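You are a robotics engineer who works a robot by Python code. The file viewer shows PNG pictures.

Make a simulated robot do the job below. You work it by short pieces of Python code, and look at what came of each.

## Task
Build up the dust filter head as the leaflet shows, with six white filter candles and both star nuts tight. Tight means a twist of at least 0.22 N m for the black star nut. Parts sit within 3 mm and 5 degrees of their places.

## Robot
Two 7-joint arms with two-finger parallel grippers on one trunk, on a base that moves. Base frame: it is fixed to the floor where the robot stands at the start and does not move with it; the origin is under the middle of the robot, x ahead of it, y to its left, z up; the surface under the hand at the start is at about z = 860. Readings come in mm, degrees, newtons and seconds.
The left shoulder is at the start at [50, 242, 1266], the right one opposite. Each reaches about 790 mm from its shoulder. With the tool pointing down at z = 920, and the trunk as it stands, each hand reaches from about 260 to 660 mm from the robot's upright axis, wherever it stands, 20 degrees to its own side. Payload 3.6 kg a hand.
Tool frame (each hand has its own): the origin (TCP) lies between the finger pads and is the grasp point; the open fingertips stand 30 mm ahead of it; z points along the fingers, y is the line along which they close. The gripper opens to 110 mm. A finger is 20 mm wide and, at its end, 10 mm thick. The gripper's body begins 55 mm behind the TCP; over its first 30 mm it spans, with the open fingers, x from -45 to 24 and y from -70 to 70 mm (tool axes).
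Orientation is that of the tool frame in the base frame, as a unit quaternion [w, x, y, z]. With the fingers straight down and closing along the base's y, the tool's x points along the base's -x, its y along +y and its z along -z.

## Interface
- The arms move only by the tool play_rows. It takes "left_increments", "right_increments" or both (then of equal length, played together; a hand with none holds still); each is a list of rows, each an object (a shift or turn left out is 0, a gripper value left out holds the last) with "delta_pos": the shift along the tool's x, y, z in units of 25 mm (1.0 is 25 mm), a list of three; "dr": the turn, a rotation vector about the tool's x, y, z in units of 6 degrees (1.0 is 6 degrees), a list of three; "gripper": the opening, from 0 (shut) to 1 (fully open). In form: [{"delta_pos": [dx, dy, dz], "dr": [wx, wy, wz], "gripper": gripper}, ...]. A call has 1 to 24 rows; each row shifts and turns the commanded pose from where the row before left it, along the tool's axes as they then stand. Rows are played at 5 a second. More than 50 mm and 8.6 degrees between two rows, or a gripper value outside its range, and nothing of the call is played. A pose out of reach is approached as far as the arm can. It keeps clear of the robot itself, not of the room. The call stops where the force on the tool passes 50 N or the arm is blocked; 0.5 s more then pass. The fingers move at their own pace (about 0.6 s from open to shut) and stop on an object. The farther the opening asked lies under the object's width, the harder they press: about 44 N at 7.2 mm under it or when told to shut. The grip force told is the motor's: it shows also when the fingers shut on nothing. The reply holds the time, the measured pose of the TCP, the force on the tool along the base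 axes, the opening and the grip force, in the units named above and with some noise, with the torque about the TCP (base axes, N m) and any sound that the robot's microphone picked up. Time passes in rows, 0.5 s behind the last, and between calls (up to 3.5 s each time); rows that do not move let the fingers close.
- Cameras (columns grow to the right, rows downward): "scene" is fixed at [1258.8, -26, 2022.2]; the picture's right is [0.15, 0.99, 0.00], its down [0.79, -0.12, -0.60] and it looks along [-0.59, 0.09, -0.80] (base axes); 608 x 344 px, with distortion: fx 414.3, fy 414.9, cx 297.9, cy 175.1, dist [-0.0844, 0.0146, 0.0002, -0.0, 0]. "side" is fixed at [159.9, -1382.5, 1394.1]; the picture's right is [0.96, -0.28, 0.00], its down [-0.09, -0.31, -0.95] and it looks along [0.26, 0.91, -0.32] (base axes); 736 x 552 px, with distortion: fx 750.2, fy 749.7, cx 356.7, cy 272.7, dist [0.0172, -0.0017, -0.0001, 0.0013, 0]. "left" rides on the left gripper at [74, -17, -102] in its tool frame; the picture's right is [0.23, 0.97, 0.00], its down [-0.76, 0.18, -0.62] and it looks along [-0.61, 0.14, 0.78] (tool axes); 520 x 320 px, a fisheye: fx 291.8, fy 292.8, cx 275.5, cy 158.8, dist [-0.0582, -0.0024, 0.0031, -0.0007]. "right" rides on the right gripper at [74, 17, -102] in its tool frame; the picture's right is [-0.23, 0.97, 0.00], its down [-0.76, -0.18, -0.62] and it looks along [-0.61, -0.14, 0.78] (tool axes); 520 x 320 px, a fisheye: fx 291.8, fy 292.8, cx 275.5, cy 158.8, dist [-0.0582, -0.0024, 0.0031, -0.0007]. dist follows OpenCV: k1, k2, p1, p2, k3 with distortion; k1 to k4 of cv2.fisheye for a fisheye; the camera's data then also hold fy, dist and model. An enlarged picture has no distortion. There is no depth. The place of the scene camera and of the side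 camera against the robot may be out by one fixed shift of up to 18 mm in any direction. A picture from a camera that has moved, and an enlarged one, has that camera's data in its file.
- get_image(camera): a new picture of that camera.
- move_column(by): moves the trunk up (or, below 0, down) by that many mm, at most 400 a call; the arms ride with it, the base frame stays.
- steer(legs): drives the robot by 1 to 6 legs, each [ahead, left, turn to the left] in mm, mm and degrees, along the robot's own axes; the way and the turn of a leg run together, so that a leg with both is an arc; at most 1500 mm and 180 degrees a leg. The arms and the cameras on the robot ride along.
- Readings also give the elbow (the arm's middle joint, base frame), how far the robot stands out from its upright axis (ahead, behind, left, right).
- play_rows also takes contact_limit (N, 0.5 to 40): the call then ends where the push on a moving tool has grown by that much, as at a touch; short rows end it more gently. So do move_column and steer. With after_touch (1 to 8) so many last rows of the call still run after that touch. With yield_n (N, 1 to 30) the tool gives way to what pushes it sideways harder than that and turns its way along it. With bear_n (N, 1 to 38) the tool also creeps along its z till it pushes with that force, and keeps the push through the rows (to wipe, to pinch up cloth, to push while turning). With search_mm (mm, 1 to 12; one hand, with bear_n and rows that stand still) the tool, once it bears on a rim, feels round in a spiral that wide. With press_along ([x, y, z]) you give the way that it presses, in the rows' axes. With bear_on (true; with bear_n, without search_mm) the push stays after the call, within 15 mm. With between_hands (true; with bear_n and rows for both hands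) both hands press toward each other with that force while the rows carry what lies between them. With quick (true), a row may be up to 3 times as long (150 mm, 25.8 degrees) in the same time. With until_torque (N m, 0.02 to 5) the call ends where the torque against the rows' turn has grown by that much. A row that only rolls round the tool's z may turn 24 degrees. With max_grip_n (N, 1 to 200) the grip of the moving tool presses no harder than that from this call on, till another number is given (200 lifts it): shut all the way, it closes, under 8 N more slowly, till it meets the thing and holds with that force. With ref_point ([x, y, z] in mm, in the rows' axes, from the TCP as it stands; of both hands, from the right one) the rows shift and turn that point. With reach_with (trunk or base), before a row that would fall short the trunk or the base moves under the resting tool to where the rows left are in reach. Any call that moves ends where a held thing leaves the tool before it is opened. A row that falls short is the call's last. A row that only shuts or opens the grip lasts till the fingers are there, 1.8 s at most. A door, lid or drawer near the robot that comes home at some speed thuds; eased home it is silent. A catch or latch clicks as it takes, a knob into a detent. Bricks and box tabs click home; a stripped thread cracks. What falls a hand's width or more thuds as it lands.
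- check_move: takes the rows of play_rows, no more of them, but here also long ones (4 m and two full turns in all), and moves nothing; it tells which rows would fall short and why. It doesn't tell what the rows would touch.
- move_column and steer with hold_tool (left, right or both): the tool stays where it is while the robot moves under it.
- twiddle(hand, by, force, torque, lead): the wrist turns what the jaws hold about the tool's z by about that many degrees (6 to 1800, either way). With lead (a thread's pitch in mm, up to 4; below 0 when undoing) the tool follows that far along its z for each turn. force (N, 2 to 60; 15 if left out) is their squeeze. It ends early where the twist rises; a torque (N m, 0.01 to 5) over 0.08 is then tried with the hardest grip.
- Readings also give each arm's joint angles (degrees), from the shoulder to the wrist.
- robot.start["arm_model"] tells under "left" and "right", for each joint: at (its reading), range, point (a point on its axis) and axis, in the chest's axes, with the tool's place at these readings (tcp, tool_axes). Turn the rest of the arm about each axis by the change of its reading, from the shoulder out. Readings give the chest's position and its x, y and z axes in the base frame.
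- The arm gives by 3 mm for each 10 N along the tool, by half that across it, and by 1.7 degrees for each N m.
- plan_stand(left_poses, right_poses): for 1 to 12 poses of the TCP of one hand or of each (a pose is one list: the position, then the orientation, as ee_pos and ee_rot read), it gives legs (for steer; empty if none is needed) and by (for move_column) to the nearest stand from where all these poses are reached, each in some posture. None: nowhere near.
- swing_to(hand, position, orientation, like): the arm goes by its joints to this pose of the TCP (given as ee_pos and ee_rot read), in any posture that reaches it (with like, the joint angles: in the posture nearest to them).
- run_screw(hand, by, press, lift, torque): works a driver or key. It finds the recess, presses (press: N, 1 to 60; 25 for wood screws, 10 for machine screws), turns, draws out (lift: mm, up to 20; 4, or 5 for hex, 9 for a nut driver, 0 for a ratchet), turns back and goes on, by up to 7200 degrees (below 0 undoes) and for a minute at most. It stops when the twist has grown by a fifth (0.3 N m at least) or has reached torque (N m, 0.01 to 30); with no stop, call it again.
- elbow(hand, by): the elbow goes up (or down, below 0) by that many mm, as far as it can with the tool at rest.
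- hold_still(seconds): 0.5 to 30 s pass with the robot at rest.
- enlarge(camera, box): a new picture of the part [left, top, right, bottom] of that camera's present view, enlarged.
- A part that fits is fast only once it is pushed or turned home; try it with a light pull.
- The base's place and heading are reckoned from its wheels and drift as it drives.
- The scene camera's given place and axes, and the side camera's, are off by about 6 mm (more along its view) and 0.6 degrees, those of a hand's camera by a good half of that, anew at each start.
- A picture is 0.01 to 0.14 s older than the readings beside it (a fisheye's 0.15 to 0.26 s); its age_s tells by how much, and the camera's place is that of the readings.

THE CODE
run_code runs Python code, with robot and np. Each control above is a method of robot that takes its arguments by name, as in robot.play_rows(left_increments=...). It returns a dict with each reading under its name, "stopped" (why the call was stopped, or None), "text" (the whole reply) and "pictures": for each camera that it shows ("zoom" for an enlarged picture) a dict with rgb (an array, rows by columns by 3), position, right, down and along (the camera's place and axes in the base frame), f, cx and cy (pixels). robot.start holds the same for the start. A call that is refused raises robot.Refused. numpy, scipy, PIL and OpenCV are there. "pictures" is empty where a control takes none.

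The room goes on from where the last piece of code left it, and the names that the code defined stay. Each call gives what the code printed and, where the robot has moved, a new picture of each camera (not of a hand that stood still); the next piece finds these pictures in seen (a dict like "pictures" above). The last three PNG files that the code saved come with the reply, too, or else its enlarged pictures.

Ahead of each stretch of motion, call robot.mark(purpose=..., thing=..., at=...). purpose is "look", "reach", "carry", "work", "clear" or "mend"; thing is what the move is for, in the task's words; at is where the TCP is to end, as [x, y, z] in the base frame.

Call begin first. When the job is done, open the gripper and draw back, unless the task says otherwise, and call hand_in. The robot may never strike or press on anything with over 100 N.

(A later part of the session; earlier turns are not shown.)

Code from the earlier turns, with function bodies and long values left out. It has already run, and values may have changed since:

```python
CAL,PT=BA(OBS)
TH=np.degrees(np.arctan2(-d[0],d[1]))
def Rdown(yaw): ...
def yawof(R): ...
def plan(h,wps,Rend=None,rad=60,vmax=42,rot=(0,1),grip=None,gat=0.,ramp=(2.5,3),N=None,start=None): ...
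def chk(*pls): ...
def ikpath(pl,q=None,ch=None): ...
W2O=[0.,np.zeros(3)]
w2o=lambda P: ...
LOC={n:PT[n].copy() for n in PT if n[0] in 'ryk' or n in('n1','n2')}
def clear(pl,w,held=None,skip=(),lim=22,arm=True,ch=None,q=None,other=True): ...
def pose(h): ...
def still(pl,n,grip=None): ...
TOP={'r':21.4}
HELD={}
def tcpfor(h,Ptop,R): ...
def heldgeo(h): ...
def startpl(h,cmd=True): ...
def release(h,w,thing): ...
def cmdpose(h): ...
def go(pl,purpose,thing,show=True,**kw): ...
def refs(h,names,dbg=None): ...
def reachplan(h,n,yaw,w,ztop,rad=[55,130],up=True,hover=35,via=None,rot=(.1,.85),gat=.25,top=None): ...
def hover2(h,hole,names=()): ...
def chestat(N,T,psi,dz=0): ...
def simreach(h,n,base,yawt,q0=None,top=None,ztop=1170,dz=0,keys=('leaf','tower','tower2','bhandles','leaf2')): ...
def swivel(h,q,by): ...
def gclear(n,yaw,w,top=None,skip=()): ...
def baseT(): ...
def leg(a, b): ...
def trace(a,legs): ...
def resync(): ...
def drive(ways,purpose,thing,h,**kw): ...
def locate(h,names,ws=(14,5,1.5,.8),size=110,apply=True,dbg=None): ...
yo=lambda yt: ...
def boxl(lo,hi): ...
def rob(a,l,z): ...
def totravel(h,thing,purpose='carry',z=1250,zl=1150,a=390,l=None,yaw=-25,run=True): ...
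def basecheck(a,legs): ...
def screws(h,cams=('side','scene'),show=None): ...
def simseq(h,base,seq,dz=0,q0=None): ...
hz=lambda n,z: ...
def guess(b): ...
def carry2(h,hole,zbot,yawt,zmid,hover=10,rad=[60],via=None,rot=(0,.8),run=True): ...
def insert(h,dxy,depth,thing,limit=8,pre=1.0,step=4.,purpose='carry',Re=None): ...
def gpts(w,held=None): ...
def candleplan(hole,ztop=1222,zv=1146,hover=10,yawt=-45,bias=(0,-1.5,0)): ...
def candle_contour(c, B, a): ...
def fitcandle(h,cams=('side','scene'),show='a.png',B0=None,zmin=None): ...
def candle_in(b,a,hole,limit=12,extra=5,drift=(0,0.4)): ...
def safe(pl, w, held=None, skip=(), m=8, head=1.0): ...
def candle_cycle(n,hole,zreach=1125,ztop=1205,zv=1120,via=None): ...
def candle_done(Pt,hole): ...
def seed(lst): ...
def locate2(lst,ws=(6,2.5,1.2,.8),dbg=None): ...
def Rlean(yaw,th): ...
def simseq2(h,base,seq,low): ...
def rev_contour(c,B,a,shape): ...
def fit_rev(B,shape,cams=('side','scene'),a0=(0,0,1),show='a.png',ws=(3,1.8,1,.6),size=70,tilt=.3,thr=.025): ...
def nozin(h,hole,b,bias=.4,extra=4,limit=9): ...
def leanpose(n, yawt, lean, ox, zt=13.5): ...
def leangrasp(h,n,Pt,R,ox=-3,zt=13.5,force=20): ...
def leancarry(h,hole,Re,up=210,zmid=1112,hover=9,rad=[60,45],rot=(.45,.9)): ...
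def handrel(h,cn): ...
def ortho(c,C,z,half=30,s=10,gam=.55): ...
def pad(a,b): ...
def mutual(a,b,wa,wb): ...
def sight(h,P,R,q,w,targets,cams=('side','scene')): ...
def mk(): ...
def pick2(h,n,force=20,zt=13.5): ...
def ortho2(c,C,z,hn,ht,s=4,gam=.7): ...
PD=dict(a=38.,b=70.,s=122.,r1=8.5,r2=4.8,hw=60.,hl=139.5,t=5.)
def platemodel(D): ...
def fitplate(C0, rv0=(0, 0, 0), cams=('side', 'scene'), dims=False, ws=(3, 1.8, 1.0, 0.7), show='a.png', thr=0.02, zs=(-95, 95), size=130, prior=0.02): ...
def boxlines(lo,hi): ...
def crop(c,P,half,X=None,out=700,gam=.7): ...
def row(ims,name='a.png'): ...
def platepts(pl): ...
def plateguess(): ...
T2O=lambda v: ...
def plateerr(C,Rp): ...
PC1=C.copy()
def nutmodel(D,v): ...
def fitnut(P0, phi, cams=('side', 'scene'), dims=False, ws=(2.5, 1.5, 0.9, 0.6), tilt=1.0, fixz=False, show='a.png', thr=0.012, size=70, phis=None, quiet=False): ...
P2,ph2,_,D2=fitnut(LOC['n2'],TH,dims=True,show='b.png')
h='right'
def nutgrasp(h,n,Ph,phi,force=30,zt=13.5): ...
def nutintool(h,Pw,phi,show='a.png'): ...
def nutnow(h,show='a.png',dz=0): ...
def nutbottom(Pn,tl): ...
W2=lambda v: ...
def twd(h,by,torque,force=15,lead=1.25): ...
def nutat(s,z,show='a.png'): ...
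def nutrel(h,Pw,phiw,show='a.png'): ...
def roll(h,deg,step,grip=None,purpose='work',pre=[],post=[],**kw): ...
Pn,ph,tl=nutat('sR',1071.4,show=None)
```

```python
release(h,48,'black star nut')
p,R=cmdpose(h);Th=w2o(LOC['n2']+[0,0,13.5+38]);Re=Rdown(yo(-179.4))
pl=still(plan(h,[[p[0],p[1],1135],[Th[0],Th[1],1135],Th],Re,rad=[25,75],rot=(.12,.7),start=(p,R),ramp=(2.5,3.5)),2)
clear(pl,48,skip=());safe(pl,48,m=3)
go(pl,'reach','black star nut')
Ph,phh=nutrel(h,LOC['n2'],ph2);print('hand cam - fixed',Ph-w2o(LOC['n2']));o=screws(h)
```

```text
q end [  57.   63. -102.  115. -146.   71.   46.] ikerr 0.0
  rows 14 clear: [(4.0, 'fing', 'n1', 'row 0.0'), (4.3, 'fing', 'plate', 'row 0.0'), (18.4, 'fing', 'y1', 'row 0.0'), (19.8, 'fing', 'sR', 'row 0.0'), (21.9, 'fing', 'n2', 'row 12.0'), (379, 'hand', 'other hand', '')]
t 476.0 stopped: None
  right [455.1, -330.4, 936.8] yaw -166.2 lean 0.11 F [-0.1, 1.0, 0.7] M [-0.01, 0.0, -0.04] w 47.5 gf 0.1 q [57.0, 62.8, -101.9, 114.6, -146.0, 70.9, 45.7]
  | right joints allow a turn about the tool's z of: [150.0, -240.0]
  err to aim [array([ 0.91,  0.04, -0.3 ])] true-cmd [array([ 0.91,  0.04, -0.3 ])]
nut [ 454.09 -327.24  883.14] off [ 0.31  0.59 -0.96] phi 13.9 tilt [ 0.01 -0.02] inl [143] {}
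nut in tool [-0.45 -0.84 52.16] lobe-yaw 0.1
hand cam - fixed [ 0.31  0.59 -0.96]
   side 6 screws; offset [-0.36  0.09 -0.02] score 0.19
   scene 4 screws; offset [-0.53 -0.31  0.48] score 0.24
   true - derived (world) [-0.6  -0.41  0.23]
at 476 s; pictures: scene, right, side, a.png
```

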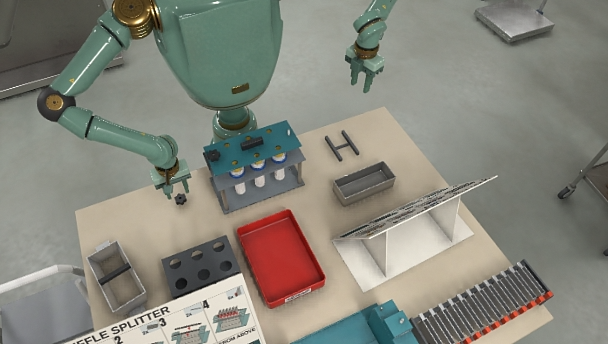

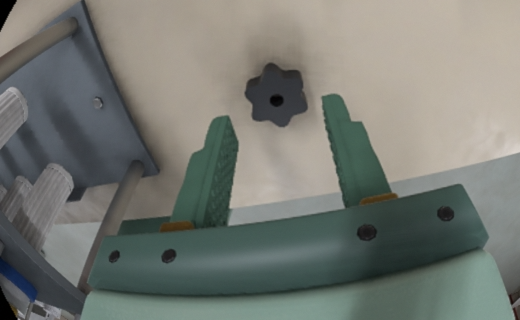

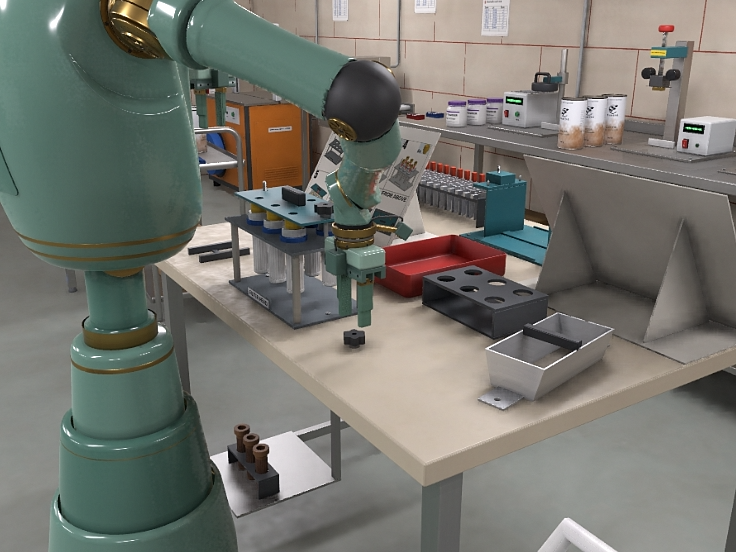

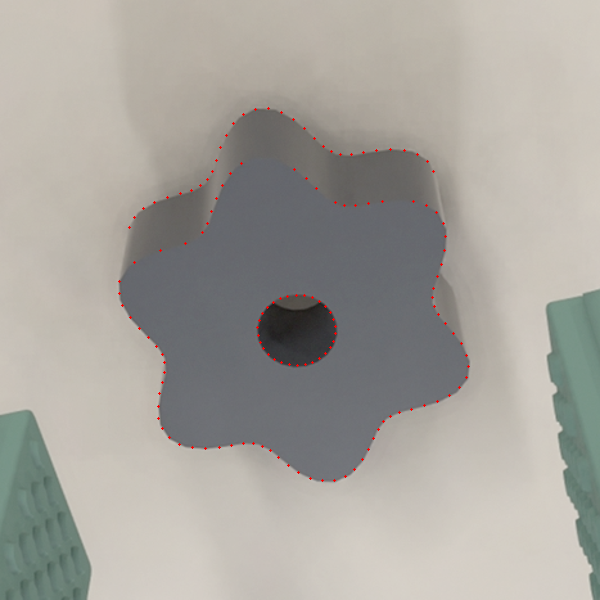

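```python
def nutgrasp2(h,n,Ph,phi,force=30,zt=13.5):
    p,R=pose(h);y0=yawof(R);Re=Rdown(y0+((phi-y0+30)%60-30))
    go(still(plan(h,[Ph+[0,0,zt+3]],Re,ramp=(1.5,2.5),vmax=18),1),'reach','black star nut')
    Ph2,ph2_,_,_=fitnut(Ph,phi,cams=(h,),show=None);p,R=pose(h);v=R.T@(Ph2-p);print('nut in tool',v);assert np.linalg.norm(Ph2-Ph)<5
    d=Ph2+[0,0,zt]-p;d[:2]*=.7;d[2]=min(d[2],0)
    pl=still(plan(h,[p+d],Re,N=2,ramp=(1,1.5)),1,0)
    go(pl,'reach','black star nut',max_grip_n=force)
    Ph3,ph3,tl,_=fitnut(Ph2,ph2_,cams=(h,),show='a.png');p,R=pose(h);HELD[h]=(n,R.T@(Ph3-p));print('held',HELD[h],'lobe-yaw',(ph3-yawof(R)+30)%60-30)
nutgrasp2(h,'n2',Ph+[0,0,.4],phh)
for yt in(-60,-30):
    Re=Rdown(yo(yt));T=tcpfor(h,w2o(PT['sL']+[0,0,22+9]),Re);p,R=cmdpose(h)
    pl=plan(h,[[p[0],p[1],1145],[T[0],T[1],1145],T],Re,rad=[60,28],rot=(.3,.97),start=(p,R),ramp=(2.5,3.5))
    clear(pl,36,heldgeo(h),skip=('n2','table'));print(chk(pl));print(sight(h,T,Re,ikpath(pl)[-1][0],36,[PT['sL']+[0,0,20]]))
```

```text
t 477.2 stopped: None
  right [456.4, -329.7, 900.2] yaw -166.2 lean 0.11 F [0.4, -0.8, 0.1] M [-0.01, 0.01, -0.02] w 47.5 gf 0.0 q [52.7, 59.4, -101.8, 108.4, -147.0, 66.3, 47.1]
  | right joints allow a turn about the tool's z of: [150.0, -240.0]
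  err to aim [array([ 0.47, -1.2 ,  0.13])] true-cmd [array([ 1.38, -1.16, -0.17])]
nut [ 454.78 -328.18  882.8 ] off [ 0.7  -0.94 -0.74] phi 13.9 tilt [ 0.   -0.02] inl [147] {}
nut in tool [ 0.25 -0.23 17.37]
t 479.0 stopped: None
  right [456.5, -329.5, 896.7] yaw -166.2 lean 0.11 F [-0.4, 0.4, 1.2] M [0.02, -0.02, 0.0] w 35.8 gf 29.3 q [52.2, 59.2, -101.7, 107.7, -146.7, 65.5, 47.0]
  | right joints allow a turn about the tool's z of: [150.0, -240.0]
  err to aim [array([-0.03, -0.2 ,  0.82])] true-cmd [array([ 1.35, -1.36,  0.65])]
nut [ 453.87 -328.58  884.07] off [-0.91 -0.4   1.27] phi 13.9 tilt [ 0.08 -0.03] inl [136] {}
held ('n2', array([-0.84, -0.05, 13.05])) lobe-yaw 0.17863820158623867
  q end [  89.   -2. -102.   94. -122.   94.  -49.] ikerr 0.0
  rows 25 clear: [(17.6, 'held', 'sL', 'row 25.0'), (19.8, 'fing', 'sL', 'row 25.0'), (101, 'hand', 'other hand', '')]
every row is in reach
{'side': [30], 'scene': [24]}
  q end [  91.   -2. -104.   94. -119.   91.  -77.] ikerr 0.0
  rows 30 clear: [(17.6, 'held', 'sL', 'row 30.0'), (19.8, 'fing', 'sL', 'row 30.0'), (132, 'hand', 'other hand', '')]
every row is in reach
{'side': [26], 'scene': [23]}
at 479 s; pictures: scene, right, side, a.png
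```

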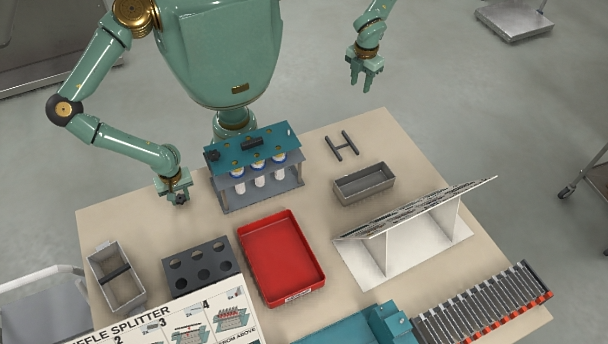

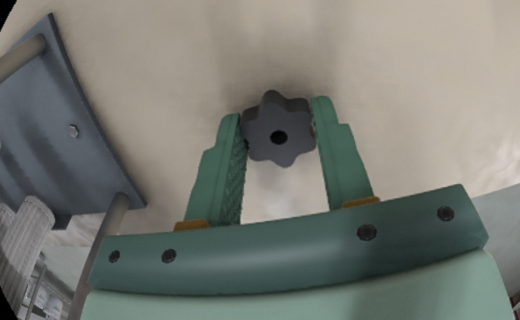

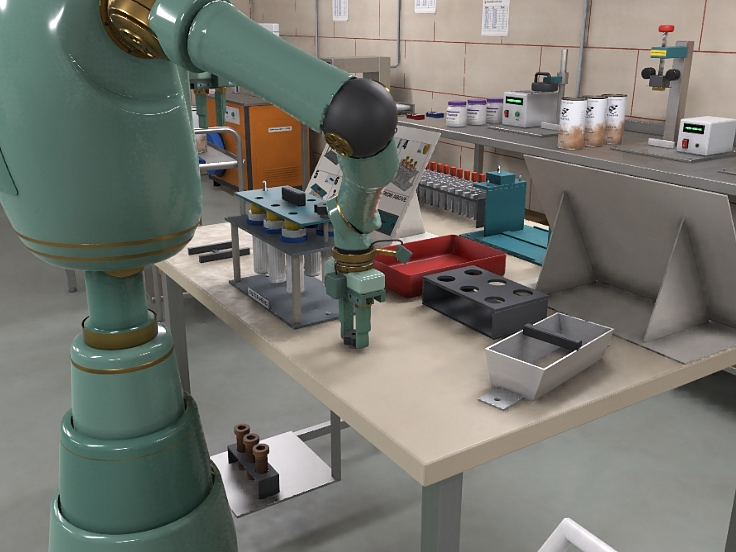

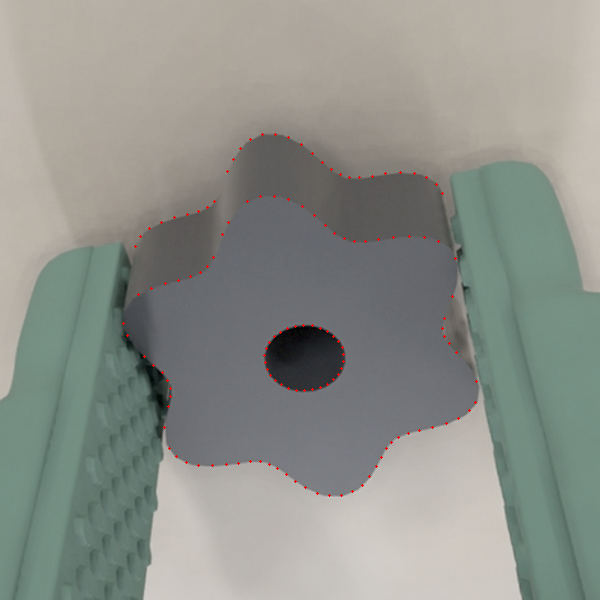

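```python
Re=Rdown(yo(-45));T=tcpfor(h,w2o(PT['sL']+[0,0,22+9]),Re);p,R=cmdpose(h)
pl=still(plan(h,[[p[0],p[1],1145],[T[0],T[1],1145],T],Re,rad=[60,28],rot=(.08,.98),start=(p,R),ramp=(2.5,3.5)),2)
clear(pl,36,heldgeo(h),skip=('n2','table'));safe(pl,36,heldgeo(h),skip=('n2','table','sL'),m=18)
go(pl,'carry','black star nut')
Pn,ph,tl=nutnow(h);e=PT['sL']-nutbottom(Pn,tl);print('stud - nut',e)
```

```text
q end [  89.   -2. -103.   94. -121.   93.  -63.] ikerr 0.0
  rows 23 clear: [(17.6, 'held', 'sL', 'row 21.0'), (19.8, 'fing', 'sL', 'row 21.0'), (112, 'hand', 'other hand', '')]
t 483.7 stopped: None
  right [395.8, 48.0, 1114.8] yaw -31.6 lean 0.36 F [-0.7, 0.0, -0.1] M [0.01, 0.02, -0.01] w 35.8 gf 29.4 q [89.5, -1.6, -103.2, 94.4, -120.2, 91.7, -63.4]
  | right joints allow a turn about the tool's z of: [260.0, -110.0]
  err to aim [array([ 0.45, -0.63,  0.87])] true-cmd [array([ 0.45, -0.63,  0.87])]
nut [ 385.84   80.28 1100.5 ] off [ 0.41  0.04 -0.57] phi 31.3 tilt [0.04 0.1 ] inl [83, 121] {}
stud - nut [-0.8   0.49 -9.2 ]
at 484 s; pictures: scene, right, side, a.png
```

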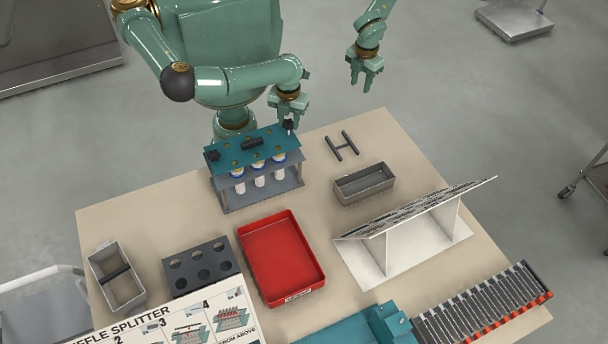

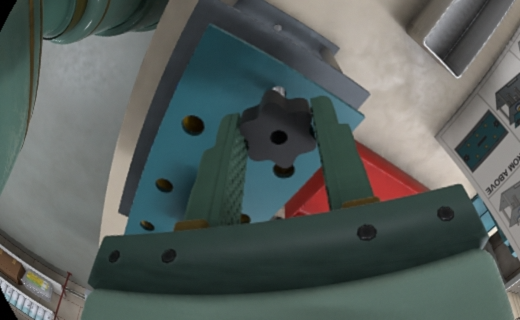

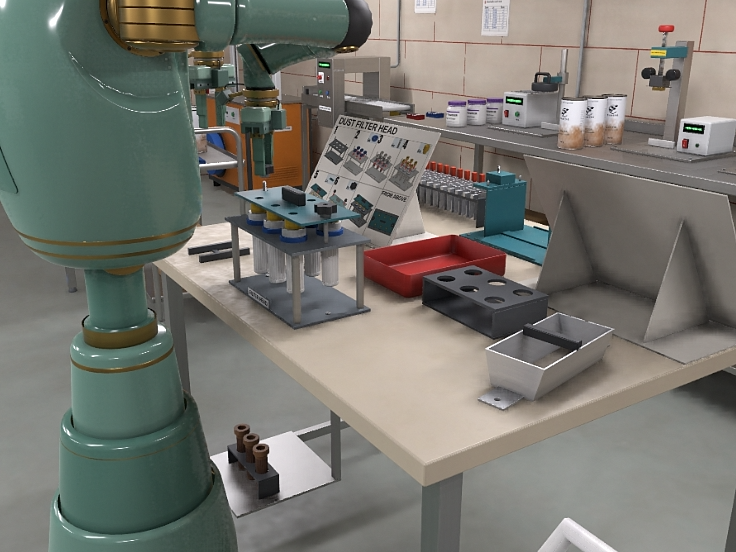

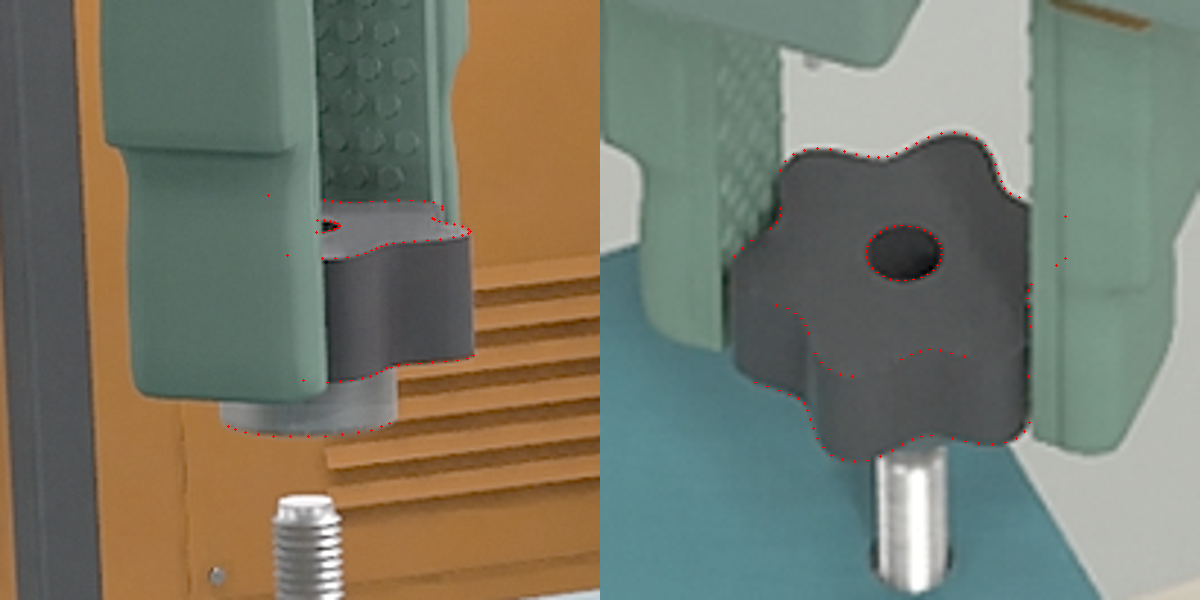

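```python
d=W2(e)*.8
insert(h,d[:2],-e[2]-2.0,'black star nut',pre=2.5,step=2.5,limit=6)
Pn,ph,tl=nutnow(h,show=None);e=PT['sL']-nutbottom(Pn,tl);print('stud - nut',e)
if np.linalg.norm(e[:2])<1.8 and e[2]<0:
    d=W2(e)*.8;p,R=pose(h);zs=[.4,2,4,6.5,9,11.5,14,16,17.5,19,20.5,22]
    pl=dict(h=h,P=np.array([p]+[p+[d[0],d[1],-z] for z in zs]),R=np.array([R]*(len(zs)+1)),G=[None]*(len(zs)+1))
    go(pl,'carry','black star nut',contact_limit=5)
    Pn,ph,tl=nutnow(h);e=PT['sL']-nutbottom(Pn,tl);print('stud - nut',e)
```

```text
t 484.8 stopped: None
  right [394.8, 46.2, 1105.8] yaw -31.8 lean 0.36 F [0.0, 0.3, -1.1] M [0.04, -0.01, -0.01] w 35.8 gf 29.5 q [88.8, -1.8, -103.8, 94.1, -120.7, 91.1, -62.9]
  | right joints allow a turn about the tool's z of: [260.0, -110.0]
  err to aim [array([-0.98, -0.26, -0.99])] true-cmd [array([-0.54, -0.89, -0.11])]
nut [ 385.07   80.12 1093.54] off [ 1.27 -0.16  0.66] phi 31.2 tilt [-0.14  0.11] inl [77, 115] {}
stud - nut [-0.04  0.72 -2.24]
t 487.6 stopped: stopped in row 12 (right hand): the force on the tool changed by as much as was asked; the commanded pose now lies on the row's line, as far along as the tool got
  right [394.8, 47.5, 1090.1] yaw -31.8 lean 0.26 F [-1.4, 0.1, 0.9] M [0.01, 0.0, -0.02] w 35.8 gf 29.4 q [87.0, -2.3, -105.1, 92.8, -121.7, 89.5, -62.7]
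  | right joints allow a turn about the tool's z of: [260.0, -110.0] / stopped in row 12 (right hand): the force on the tool changed by as much as was asked; the commanded pose now lies on the row's line, as far along as the tool got
  err to aim [array([ 1.48, -0.98,  5.54])] true-cmd [array([0., 0., 0.])]
nut [ 385.16   80.81 1076.63] off [-0.17  0.83  0.2 ] phi 31.2 tilt [-0.06 -0.02] inl [74, 126] {}
stud - nut [-0.17  0.   14.67]
at 488 s; pictures: scene, right, side, a.png
```

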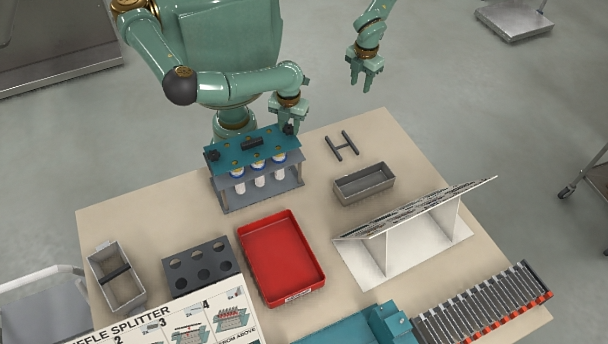

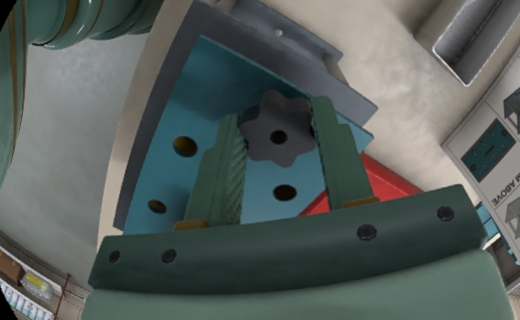

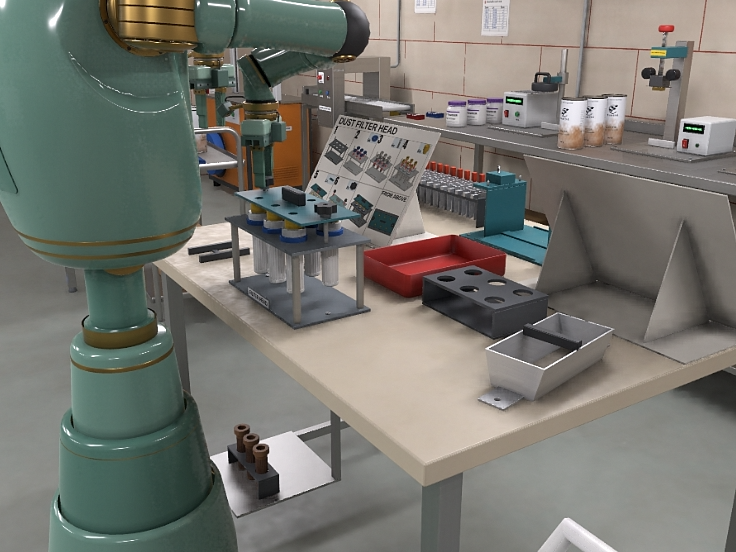

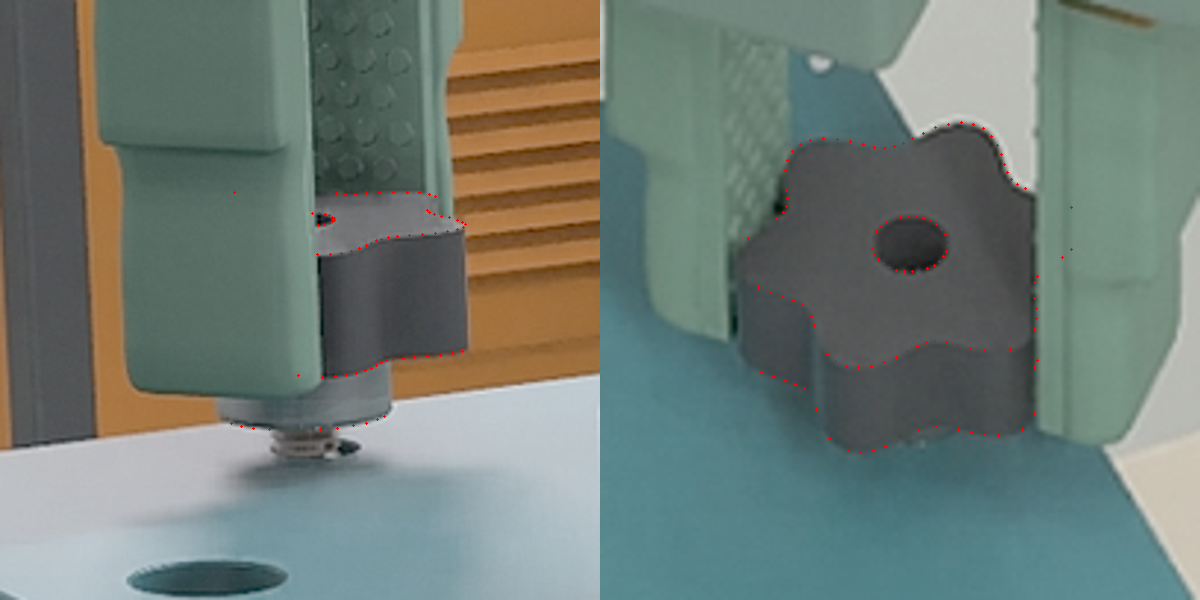

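```python
print(robot.check_move(right_increments=[dict(dr=[0,0,220/11/6])]*11+[dict(dr=[0,0,-300/13/6])]*13)['text'])
z0=Pn[2];TURN=0
r=roll(h,220,14,pre=[dict(delta_pos=[0,0,.6/25])],until_torque=.18,max_grip_n=20)
Pn,ph,tl=nutat('sL',z0-.7);print('sank',z0-Pn[2],'expected',220/360*1.25)
```

```text
every row is in reach
t 491.4 stopped: None
  right [395.3, 47.4, 1089.8] yaw 107.8 lean 0.11 F [0.0, -4.3, 1.9] M [0.04, -0.01, 0.03] w 36.0 gf 22.5 q [72.1, -0.4, -90.1, 92.8, -145.5, 111.0, 144.7]
  | right joints allow a turn about the tool's z of: [40.0, -330.0]
rolled 220.3
nut [ 385.05   80.94 1075.85] off [ 0.05  0.15 -0.07] phi 50.8 tilt [0.06 0.07] inl [128, 60] {}
gap to plate 4.15 off stud [0.05 0.15]
sank 0.7713193767433495 expected 0.763888888888889
at 491 s; pictures: scene, right, side, a.png
```

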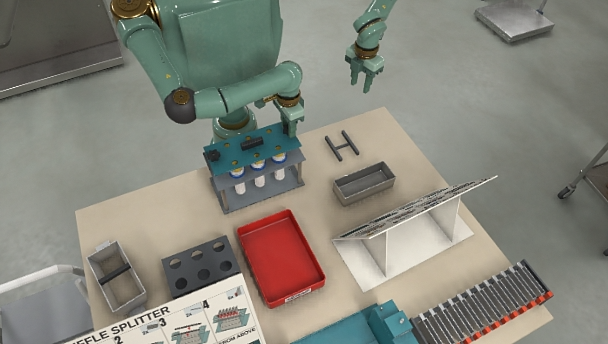

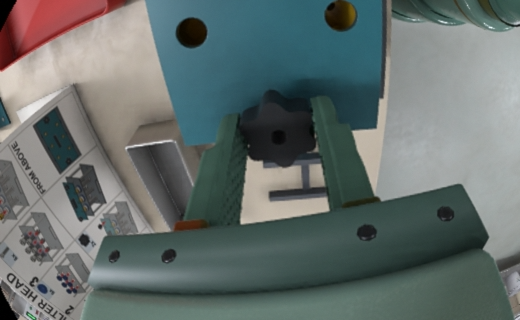

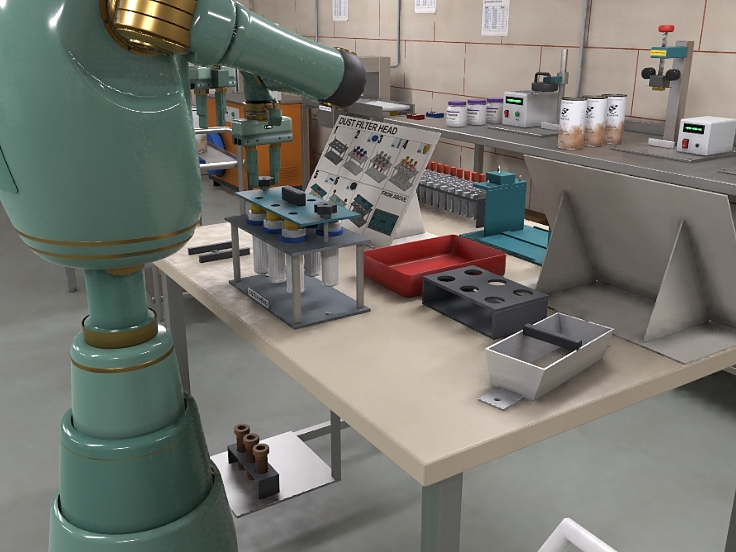

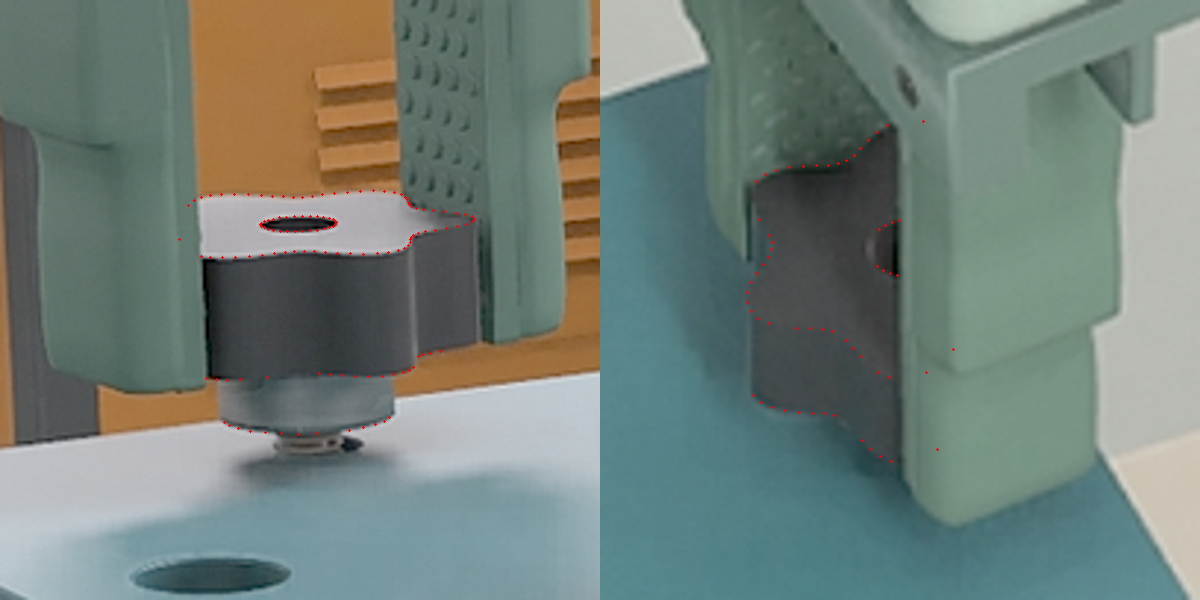

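```python
def regrip(h,s,Pn,ph,back,force,zt=13.0):
    r=roll(h,-back,23.5,pre=[dict(gripper=48/110)],post=[{}])
    Ph,phh=nutrel(h,Pn,ph,show=None);p,R=pose(h);v=R.T@(Ph-p);da=(phh-yawof(R)+30)%60-30
    assert np.linalg.norm(v[:2])<3.5 and abs(da)<8
    d=np.array([v[0]*.7,v[1]*.7,np.clip(v[2]-zt,0,1.6)])
    return [dict(delta_pos=[float(x) for x in d/25],dr=[0,0,float(-da/6)]),dict(gripper=0)]
for k in range(3):
    z0=Pn[2];pre=regrip(h,'sL',Pn,ph,300,20)
    r=roll(h,300,17,pre=pre,until_torque=.18,max_grip_n=20)
    Pn,ph,tl=nutat('sL',z0-1.04,show='a.png');print('sank',z0-Pn[2])
    if r['stopped'] or abs(z0-Pn[2]-1.04)>.25: break
C,Rp,D=fitplate(PC1,[0,0,0],ws=(2,1.3,.9,.7),show=None)
```

```text
t 495.9 stopped: None
  right [395.2, 46.3, 1088.4] yaw 48.5 lean 0.16 F [0.2, -1.1, 0.3] M [0.01, 0.02, -0.02] w 48.2 gf 0.0 q [99.6, -7.5, -118.6, 92.7, -101.9, 70.8, -136.5]
  | right joints allow a turn about the tool's z of: [340.0, -30.0]
rolled -300.6
nut [ 394.04   48.59 1075.81] off [-0.99  0.02 -0.04] phi 47.7 tilt [ 0.04 -0.01] inl [143] {}
nut in tool [ 0.09 -0.05 12.44] lobe-yaw -0.7
t 501.0 stopped: None
  right [395.2, 46.4, 1087.9] yaw 107.1 lean 0.11 F [-2.1, -1.0, 0.5] M [-0.04, -0.02, 0.03] w 36.1 gf 21.9 q [72.5, -0.4, -90.7, 92.5, -144.6, 110.0, 145.8]
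  | right joints allow a turn about the tool's z of: [40.0, -330.0]
rolled 301.3
nut [ 385.09   80.83 1074.84] off [0.09 0.04 0.02] phi 50.3 tilt [0.16 0.06] inl [126, 62] {}
gap to plate 3.14 off stud [0.09 0.04]
sank 1.0153248271053599
t 504.5 stopped: None
  right [393.4, 48.0, 1089.3] yaw 47.6 lean 0.23 F [0.1, -0.6, -0.6] M [0.01, -0.01, 0.02] w 48.0 gf 0.0 q [99.9, -7.5, -118.6, 92.9, -101.6, 70.6, -135.4]
  | right joints allow a turn about the tool's z of: [340.0, -30.0]
rolled -300.6
nut [ 395.03   49.58 1076.32] off [-0.04  1.12  1.48] phi 48.6 tilt [ 0.03 -0.02] inl [144] {}
nut in tool [-0.15 -0.66 14.01] lobe-yaw 0.8
t 509.4 stopped: None
  right [396.0, 47.2, 1086.0] yaw 108.1 lean 0.11 F [-1.9, 2.6, 0.3] M [0.02, 0.01, 0.01] w 35.8 gf 16.8 q [73.3, -0.4, -91.5, 92.7, -143.4, 108.9, 145.8]
  | right joints allow a turn about the tool's z of: [40.0, -330.0]
rolled 299.7
nut [ 385.1    80.82 1073.79] off [ 0.1   0.03 -0.01] phi 50.7 tilt [0.1  0.12] inl [120, 68] {}
gap to plate 2.09 off stud [0.1  0.03]
sank 1.0523409024517605
t 512.8 stopped: None
  right [396.6, 46.8, 1087.3] yaw 48.5 lean 0.16 F [0.1, 0.6, 0.3] M [0.03, 0.03, -0.01] w 48.0 gf 0.0 q [99.9, -7.6, -119.0, 92.6, -101.1, 70.2, -136.5]
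  | right joints allow a turn about the tool's z of: [340.0, -30.0]
rolled -300.4
nut [ 395.76   47.64 1074.8 ] off [ 0.68 -0.81  1.01] phi 50.4 tilt [ 0.03 -0.05] inl [146] {}
nut in tool [-0.14  0.05 12.74] lobe-yaw 1.9
t 517.8 stopped: None
  right [395.7, 48.1, 1087.1] yaw 110.0 lean 0.16 F [-1.8, 0.0, 0.3] M [0.0, -0.04, 0.02] w 36.0 gf 16.9 q [73.7, -0.5, -92.1, 92.4, -142.5, 108.2, 144.4]
  | right joints allow a turn about the tool's z of: [40.0, -330.0]
rolled 298.6
nut [ 385.14   80.85 1072.75] off [0.14 0.06 0.  ] phi 49.9 tilt [0.08 0.05] inl [120, 76] {}
gap to plate 1.05 off stud [0.14 0.06]
sank 1.0390555313899767
plate [ 393.18 -151.28 1049.86] rot [ 0.22  0.05 -0.07] inl [173, 180, 177, 171] {}
at 518 s; pictures: scene, side, a.png
```

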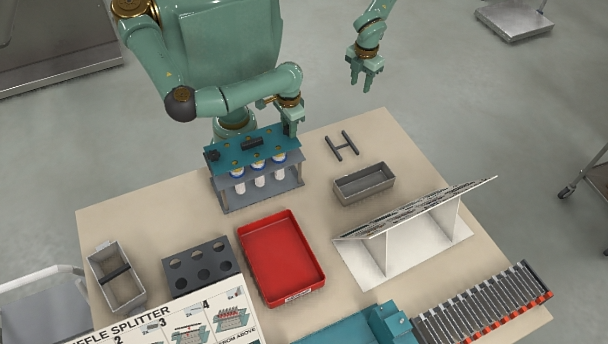

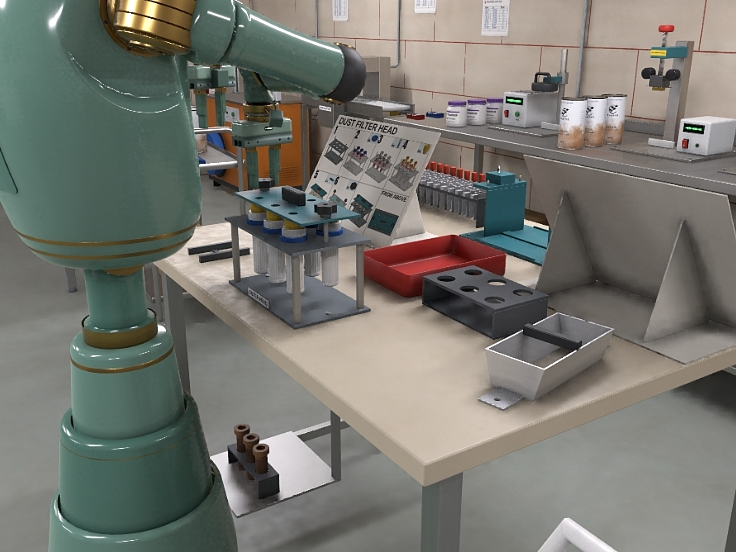

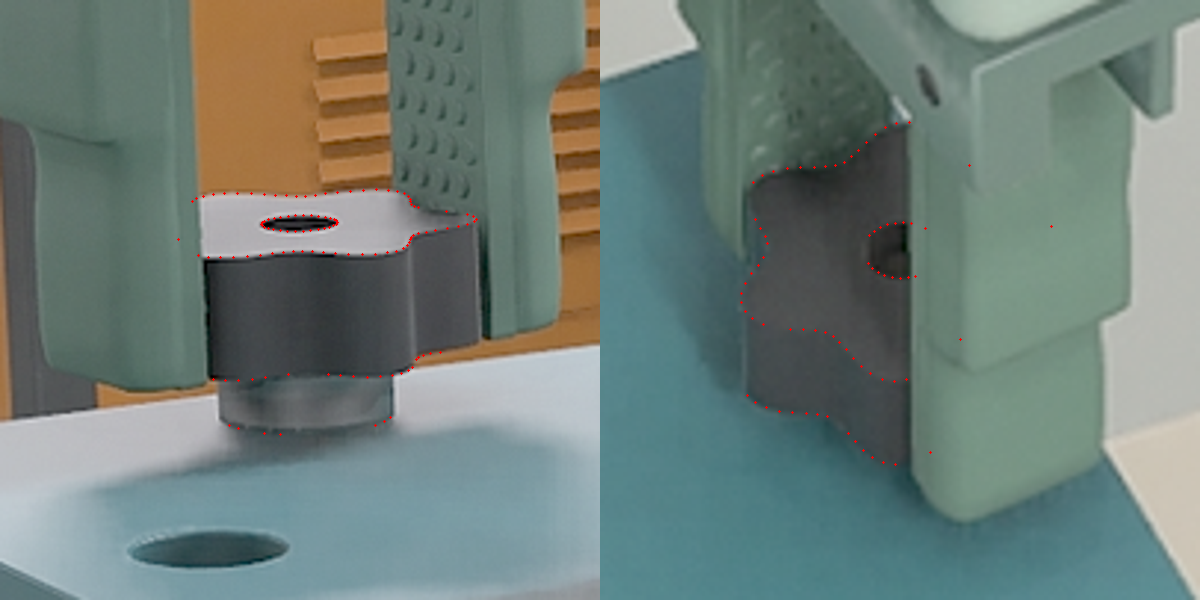

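```python
def state(s,z):
    Pn,ph,tl,_=fitnut(np.r_[PT[s][:2],z],0,phis=[0,15,30,45],ws=(2,1.3,.9,.6),tilt=.3,show='a.png');C,Rp,D=fitplate(PC1,[.1,0,0],ws=(2,1.3,.9,.7),show=None)
    zp=(C+Rp@[0,PD['s']*(1 if s=='sL' else -1),0])[2];print('  nut bottom - plate top %.2f'%(Pn[2]-22.1-zp));return Pn,ph
pre=regrip(h,'sL',Pn,ph,300,44)
r=roll(h,90,6,pre=pre,until_torque=.15,max_grip_n=200);Pn,ph=state('sL',Pn[2]-.3)
if not r['stopped'] and abs(r['right_moment'][2])<.1:
    r=roll(h,72,3,until_torque=.15);Pn,ph=state('sL',Pn[2]-.2)
```

```text
t 521.4 stopped: None
  right [395.6, 46.2, 1088.9] yaw 50.3 lean 0.26 F [0.7, -0.3, 0.0] M [0.02, -0.01, 0.04] w 48.0 gf 0.0 q [99.8, -7.4, -118.7, 93.1, -101.8, 70.4, -137.9]
  | right joints allow a turn about the tool's z of: [340.0, -30.0]
rolled -300.4
nut [ 395.02   47.49 1073.28] off [-0.1  -0.99  0.53] phi 47.4 tilt [ 0.06 -0.01] inl [144] {}
nut in tool [-0.48 -0.31 14.58] lobe-yaw -2.9
t 525.3 stopped: None
  right [395.9, 46.8, 1087.5] yaw -42.7 lean 0.11 F [-1.1, -1.2, 0.2] M [-0.06, -0.17, 0.08] w 35.6 gf 43.5 q [95.1, -5.4, -114.2, 92.6, -109.1, 77.0, -46.7]
  | right joints allow a turn about the tool's z of: [250.0, -120.0]
rolled 93.1
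nut [ 385.17   80.76 1072.43] off [ 0.17 -0.03 -0.02] phi 19.4 tilt [-0.25  0.12] inl [90, 105] {}
plate [ 393.18 -151.27 1049.85] rot [ 0.22  0.05 -0.07] inl [167, 176, 178, 170] {}
  nut bottom - plate top 0.01
t 530.3 stopped: None
  right [396.0, 46.8, 1087.3] yaw -114.5 lean 0.16 F [-0.4, -0.2, 0.8] M [-0.02, 0.01, 0.01] w 35.6 gf 44.7 q [89.1, -3.3, -108.1, 92.5, -118.4, 85.8, 21.7]
  | right joints allow a turn about the tool's z of: [170.0, -200.0]
rolled 71.5
nut [ 385.08   80.85 1072.2 ] off [ 0.08  0.06 -0.02] phi 7.3 tilt [ 0.06 -0.04] inl [146, 44] {}
plate [ 393.19 -151.27 1049.76] rot [ 0.16  0.04 -0.08] inl [165, 170, 175, 170] {}
  nut bottom - plate top 0.01
at 530 s; pictures: scene, right, side, a.png
```

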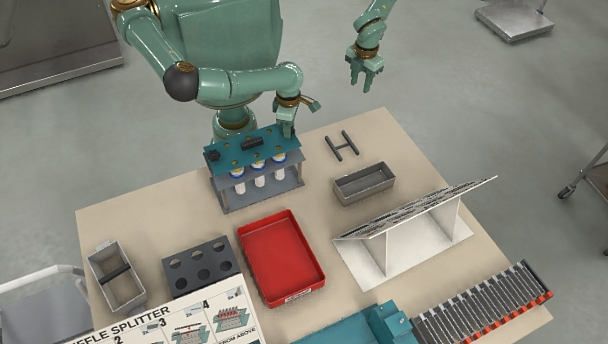

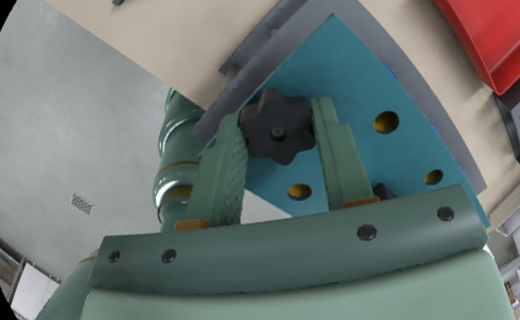

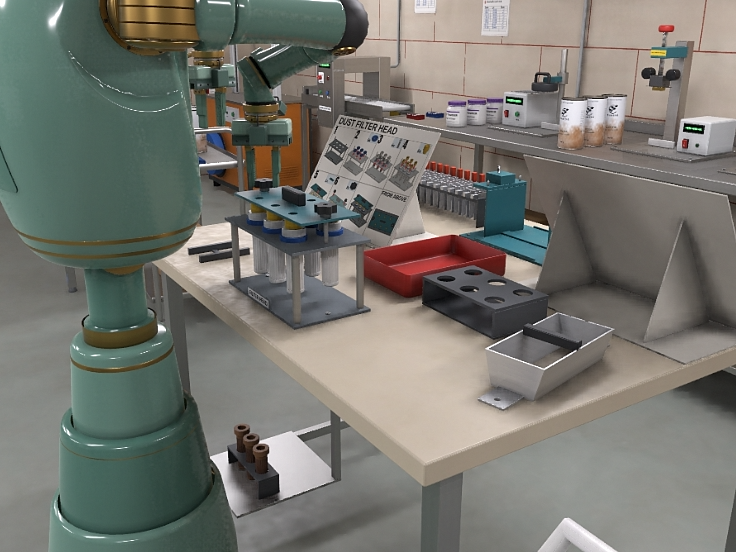

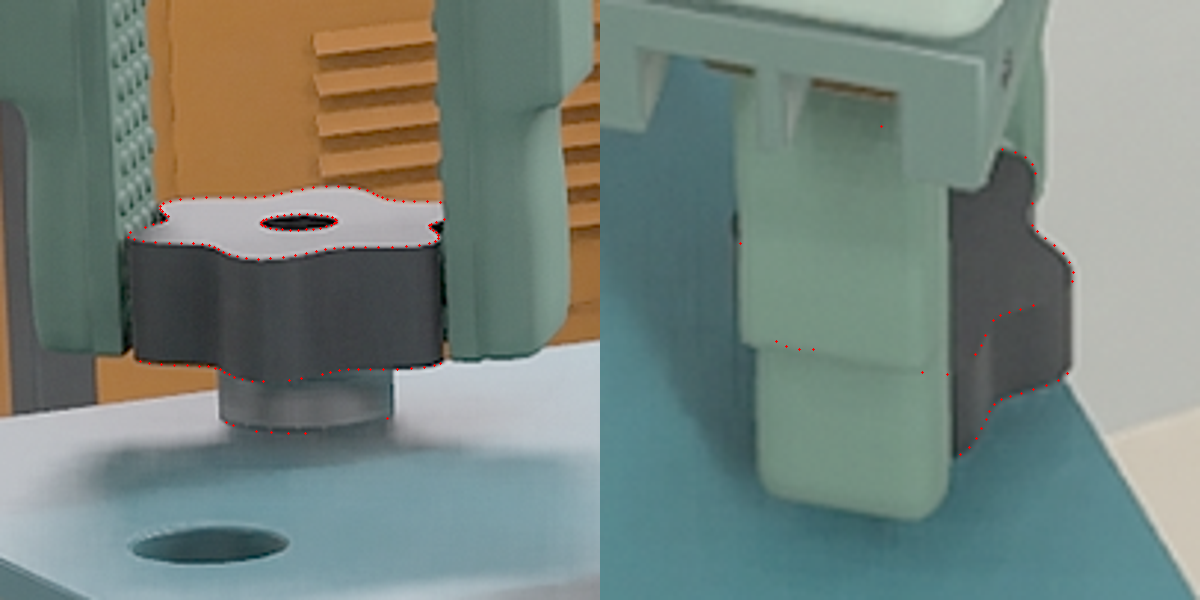

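```python
r=roll(h,72,3,until_torque=.15);Pn,ph=state('sL',Pn[2]-.2)
```

```text
t 533.7 stopped: stopped in row 11 (right hand): the torque grew by the amount asked; the commanded pose is now the measured one
  right [396.0, 46.8, 1087.2] yaw -145.8 lean 0.16 F [-1.5, -1.1, 1.5] M [0.01, 0.04, -0.16] w 35.6 gf 43.8 q [86.2, -2.4, -105.2, 92.4, -122.7, 89.9, 51.2]
  | right joints allow a turn about the tool's z of: [140.0, -230.0] / stopped in row 11 (right hand): the torque grew by the amount asked; the commanded pose is now the measured one
rolled 31.5
nut [ 385.17   80.75 1072.12] off [ 0.17 -0.04  0.11] phi 35.8 tilt [ 0.17 -0.02] inl [115, 98] {}
plate [ 393.19 -151.26 1049.72] rot [ 0.15  0.05 -0.07] inl [160, 168, 177, 172] {}
  nut bottom - plate top -0.03
at 534 s; pictures: scene, right, side, a.png
```

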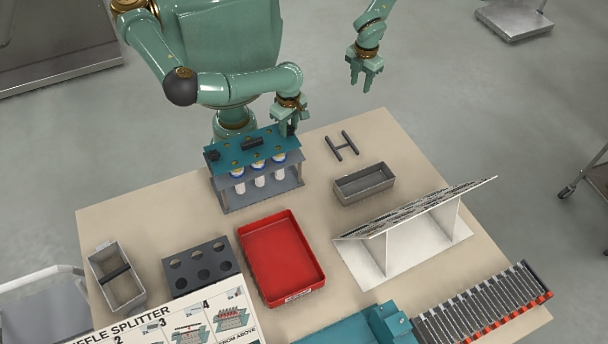

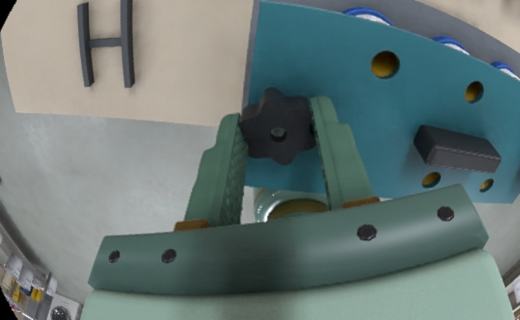

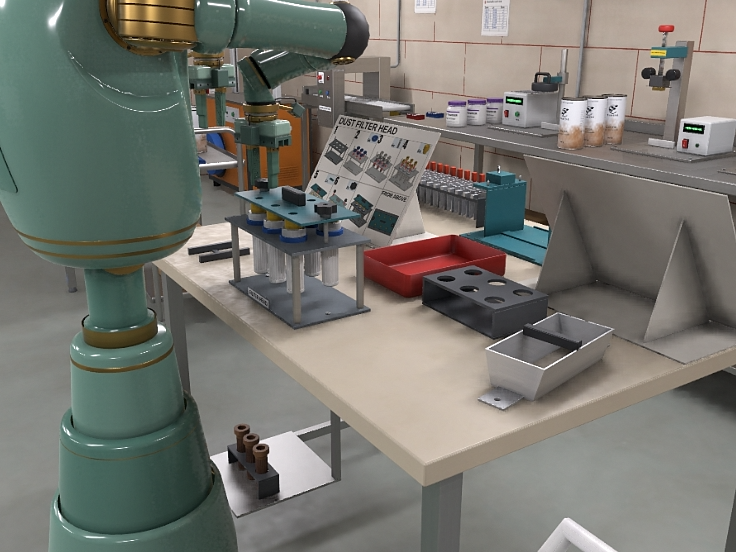

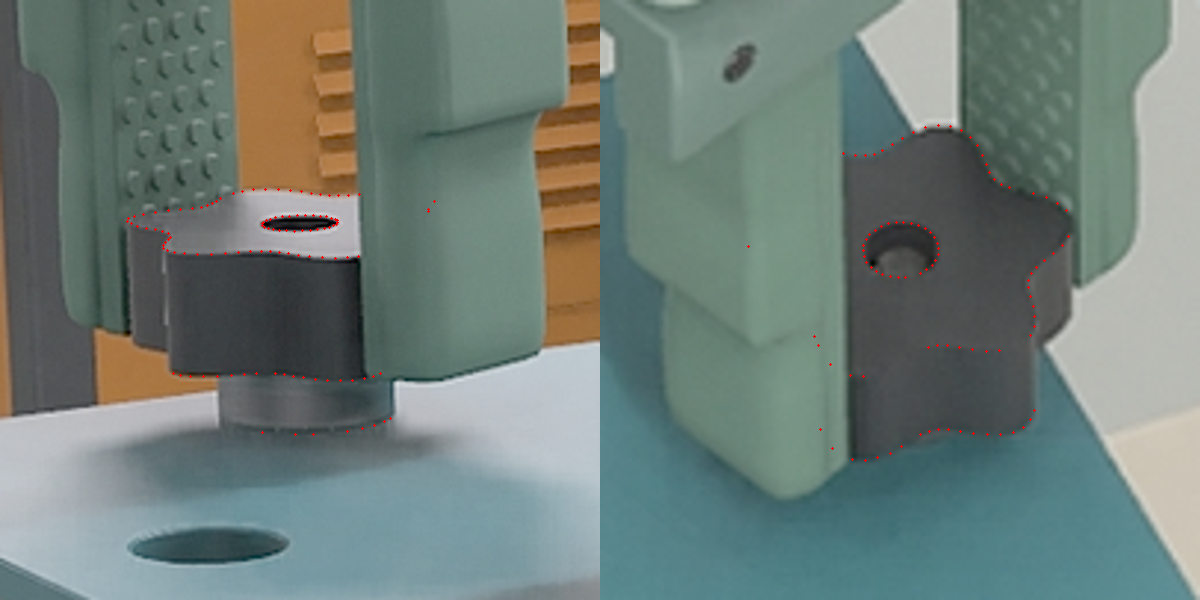

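```python
def tighten(h,target=.31,step=4,nmax=10):
    for k in range(nmax):
        r=roll(h,step,1,until_torque=.65 if k==0 else .35);m=r[h+'_moment'][2]
        if r['stopped'] or m>=target or 'crack' in r['text']: break
    return r
r=roll(h,4,1,until_torque=.6);Pn,ph=state('sL',Pn[2])
```

```text
t 534.7 stopped: None
  right [396.0, 46.8, 1087.2] yaw -149.0 lean 0.00 F [-0.7, -1.6, 0.9] M [-0.03, -0.02, 0.24] w 35.6 gf 44.2 q [85.9, -2.3, -104.9, 92.4, -123.1, 90.3, 54.1]
  | right joints allow a turn about the tool's z of: [140.0, -230.0]
rolled 3.2
nut [ 385.15   80.79 1072.1 ] off [ 0.15  0.   -0.02] phi 33.0 tilt [ 0.2  -0.03] inl [113, 92] {}
plate [ 393.19 -151.27 1049.72] rot [ 0.15  0.06 -0.07] inl [157, 168, 177, 169] {}
  nut bottom - plate top -0.05
at 535 s; pictures: scene, right, side, a.png
```

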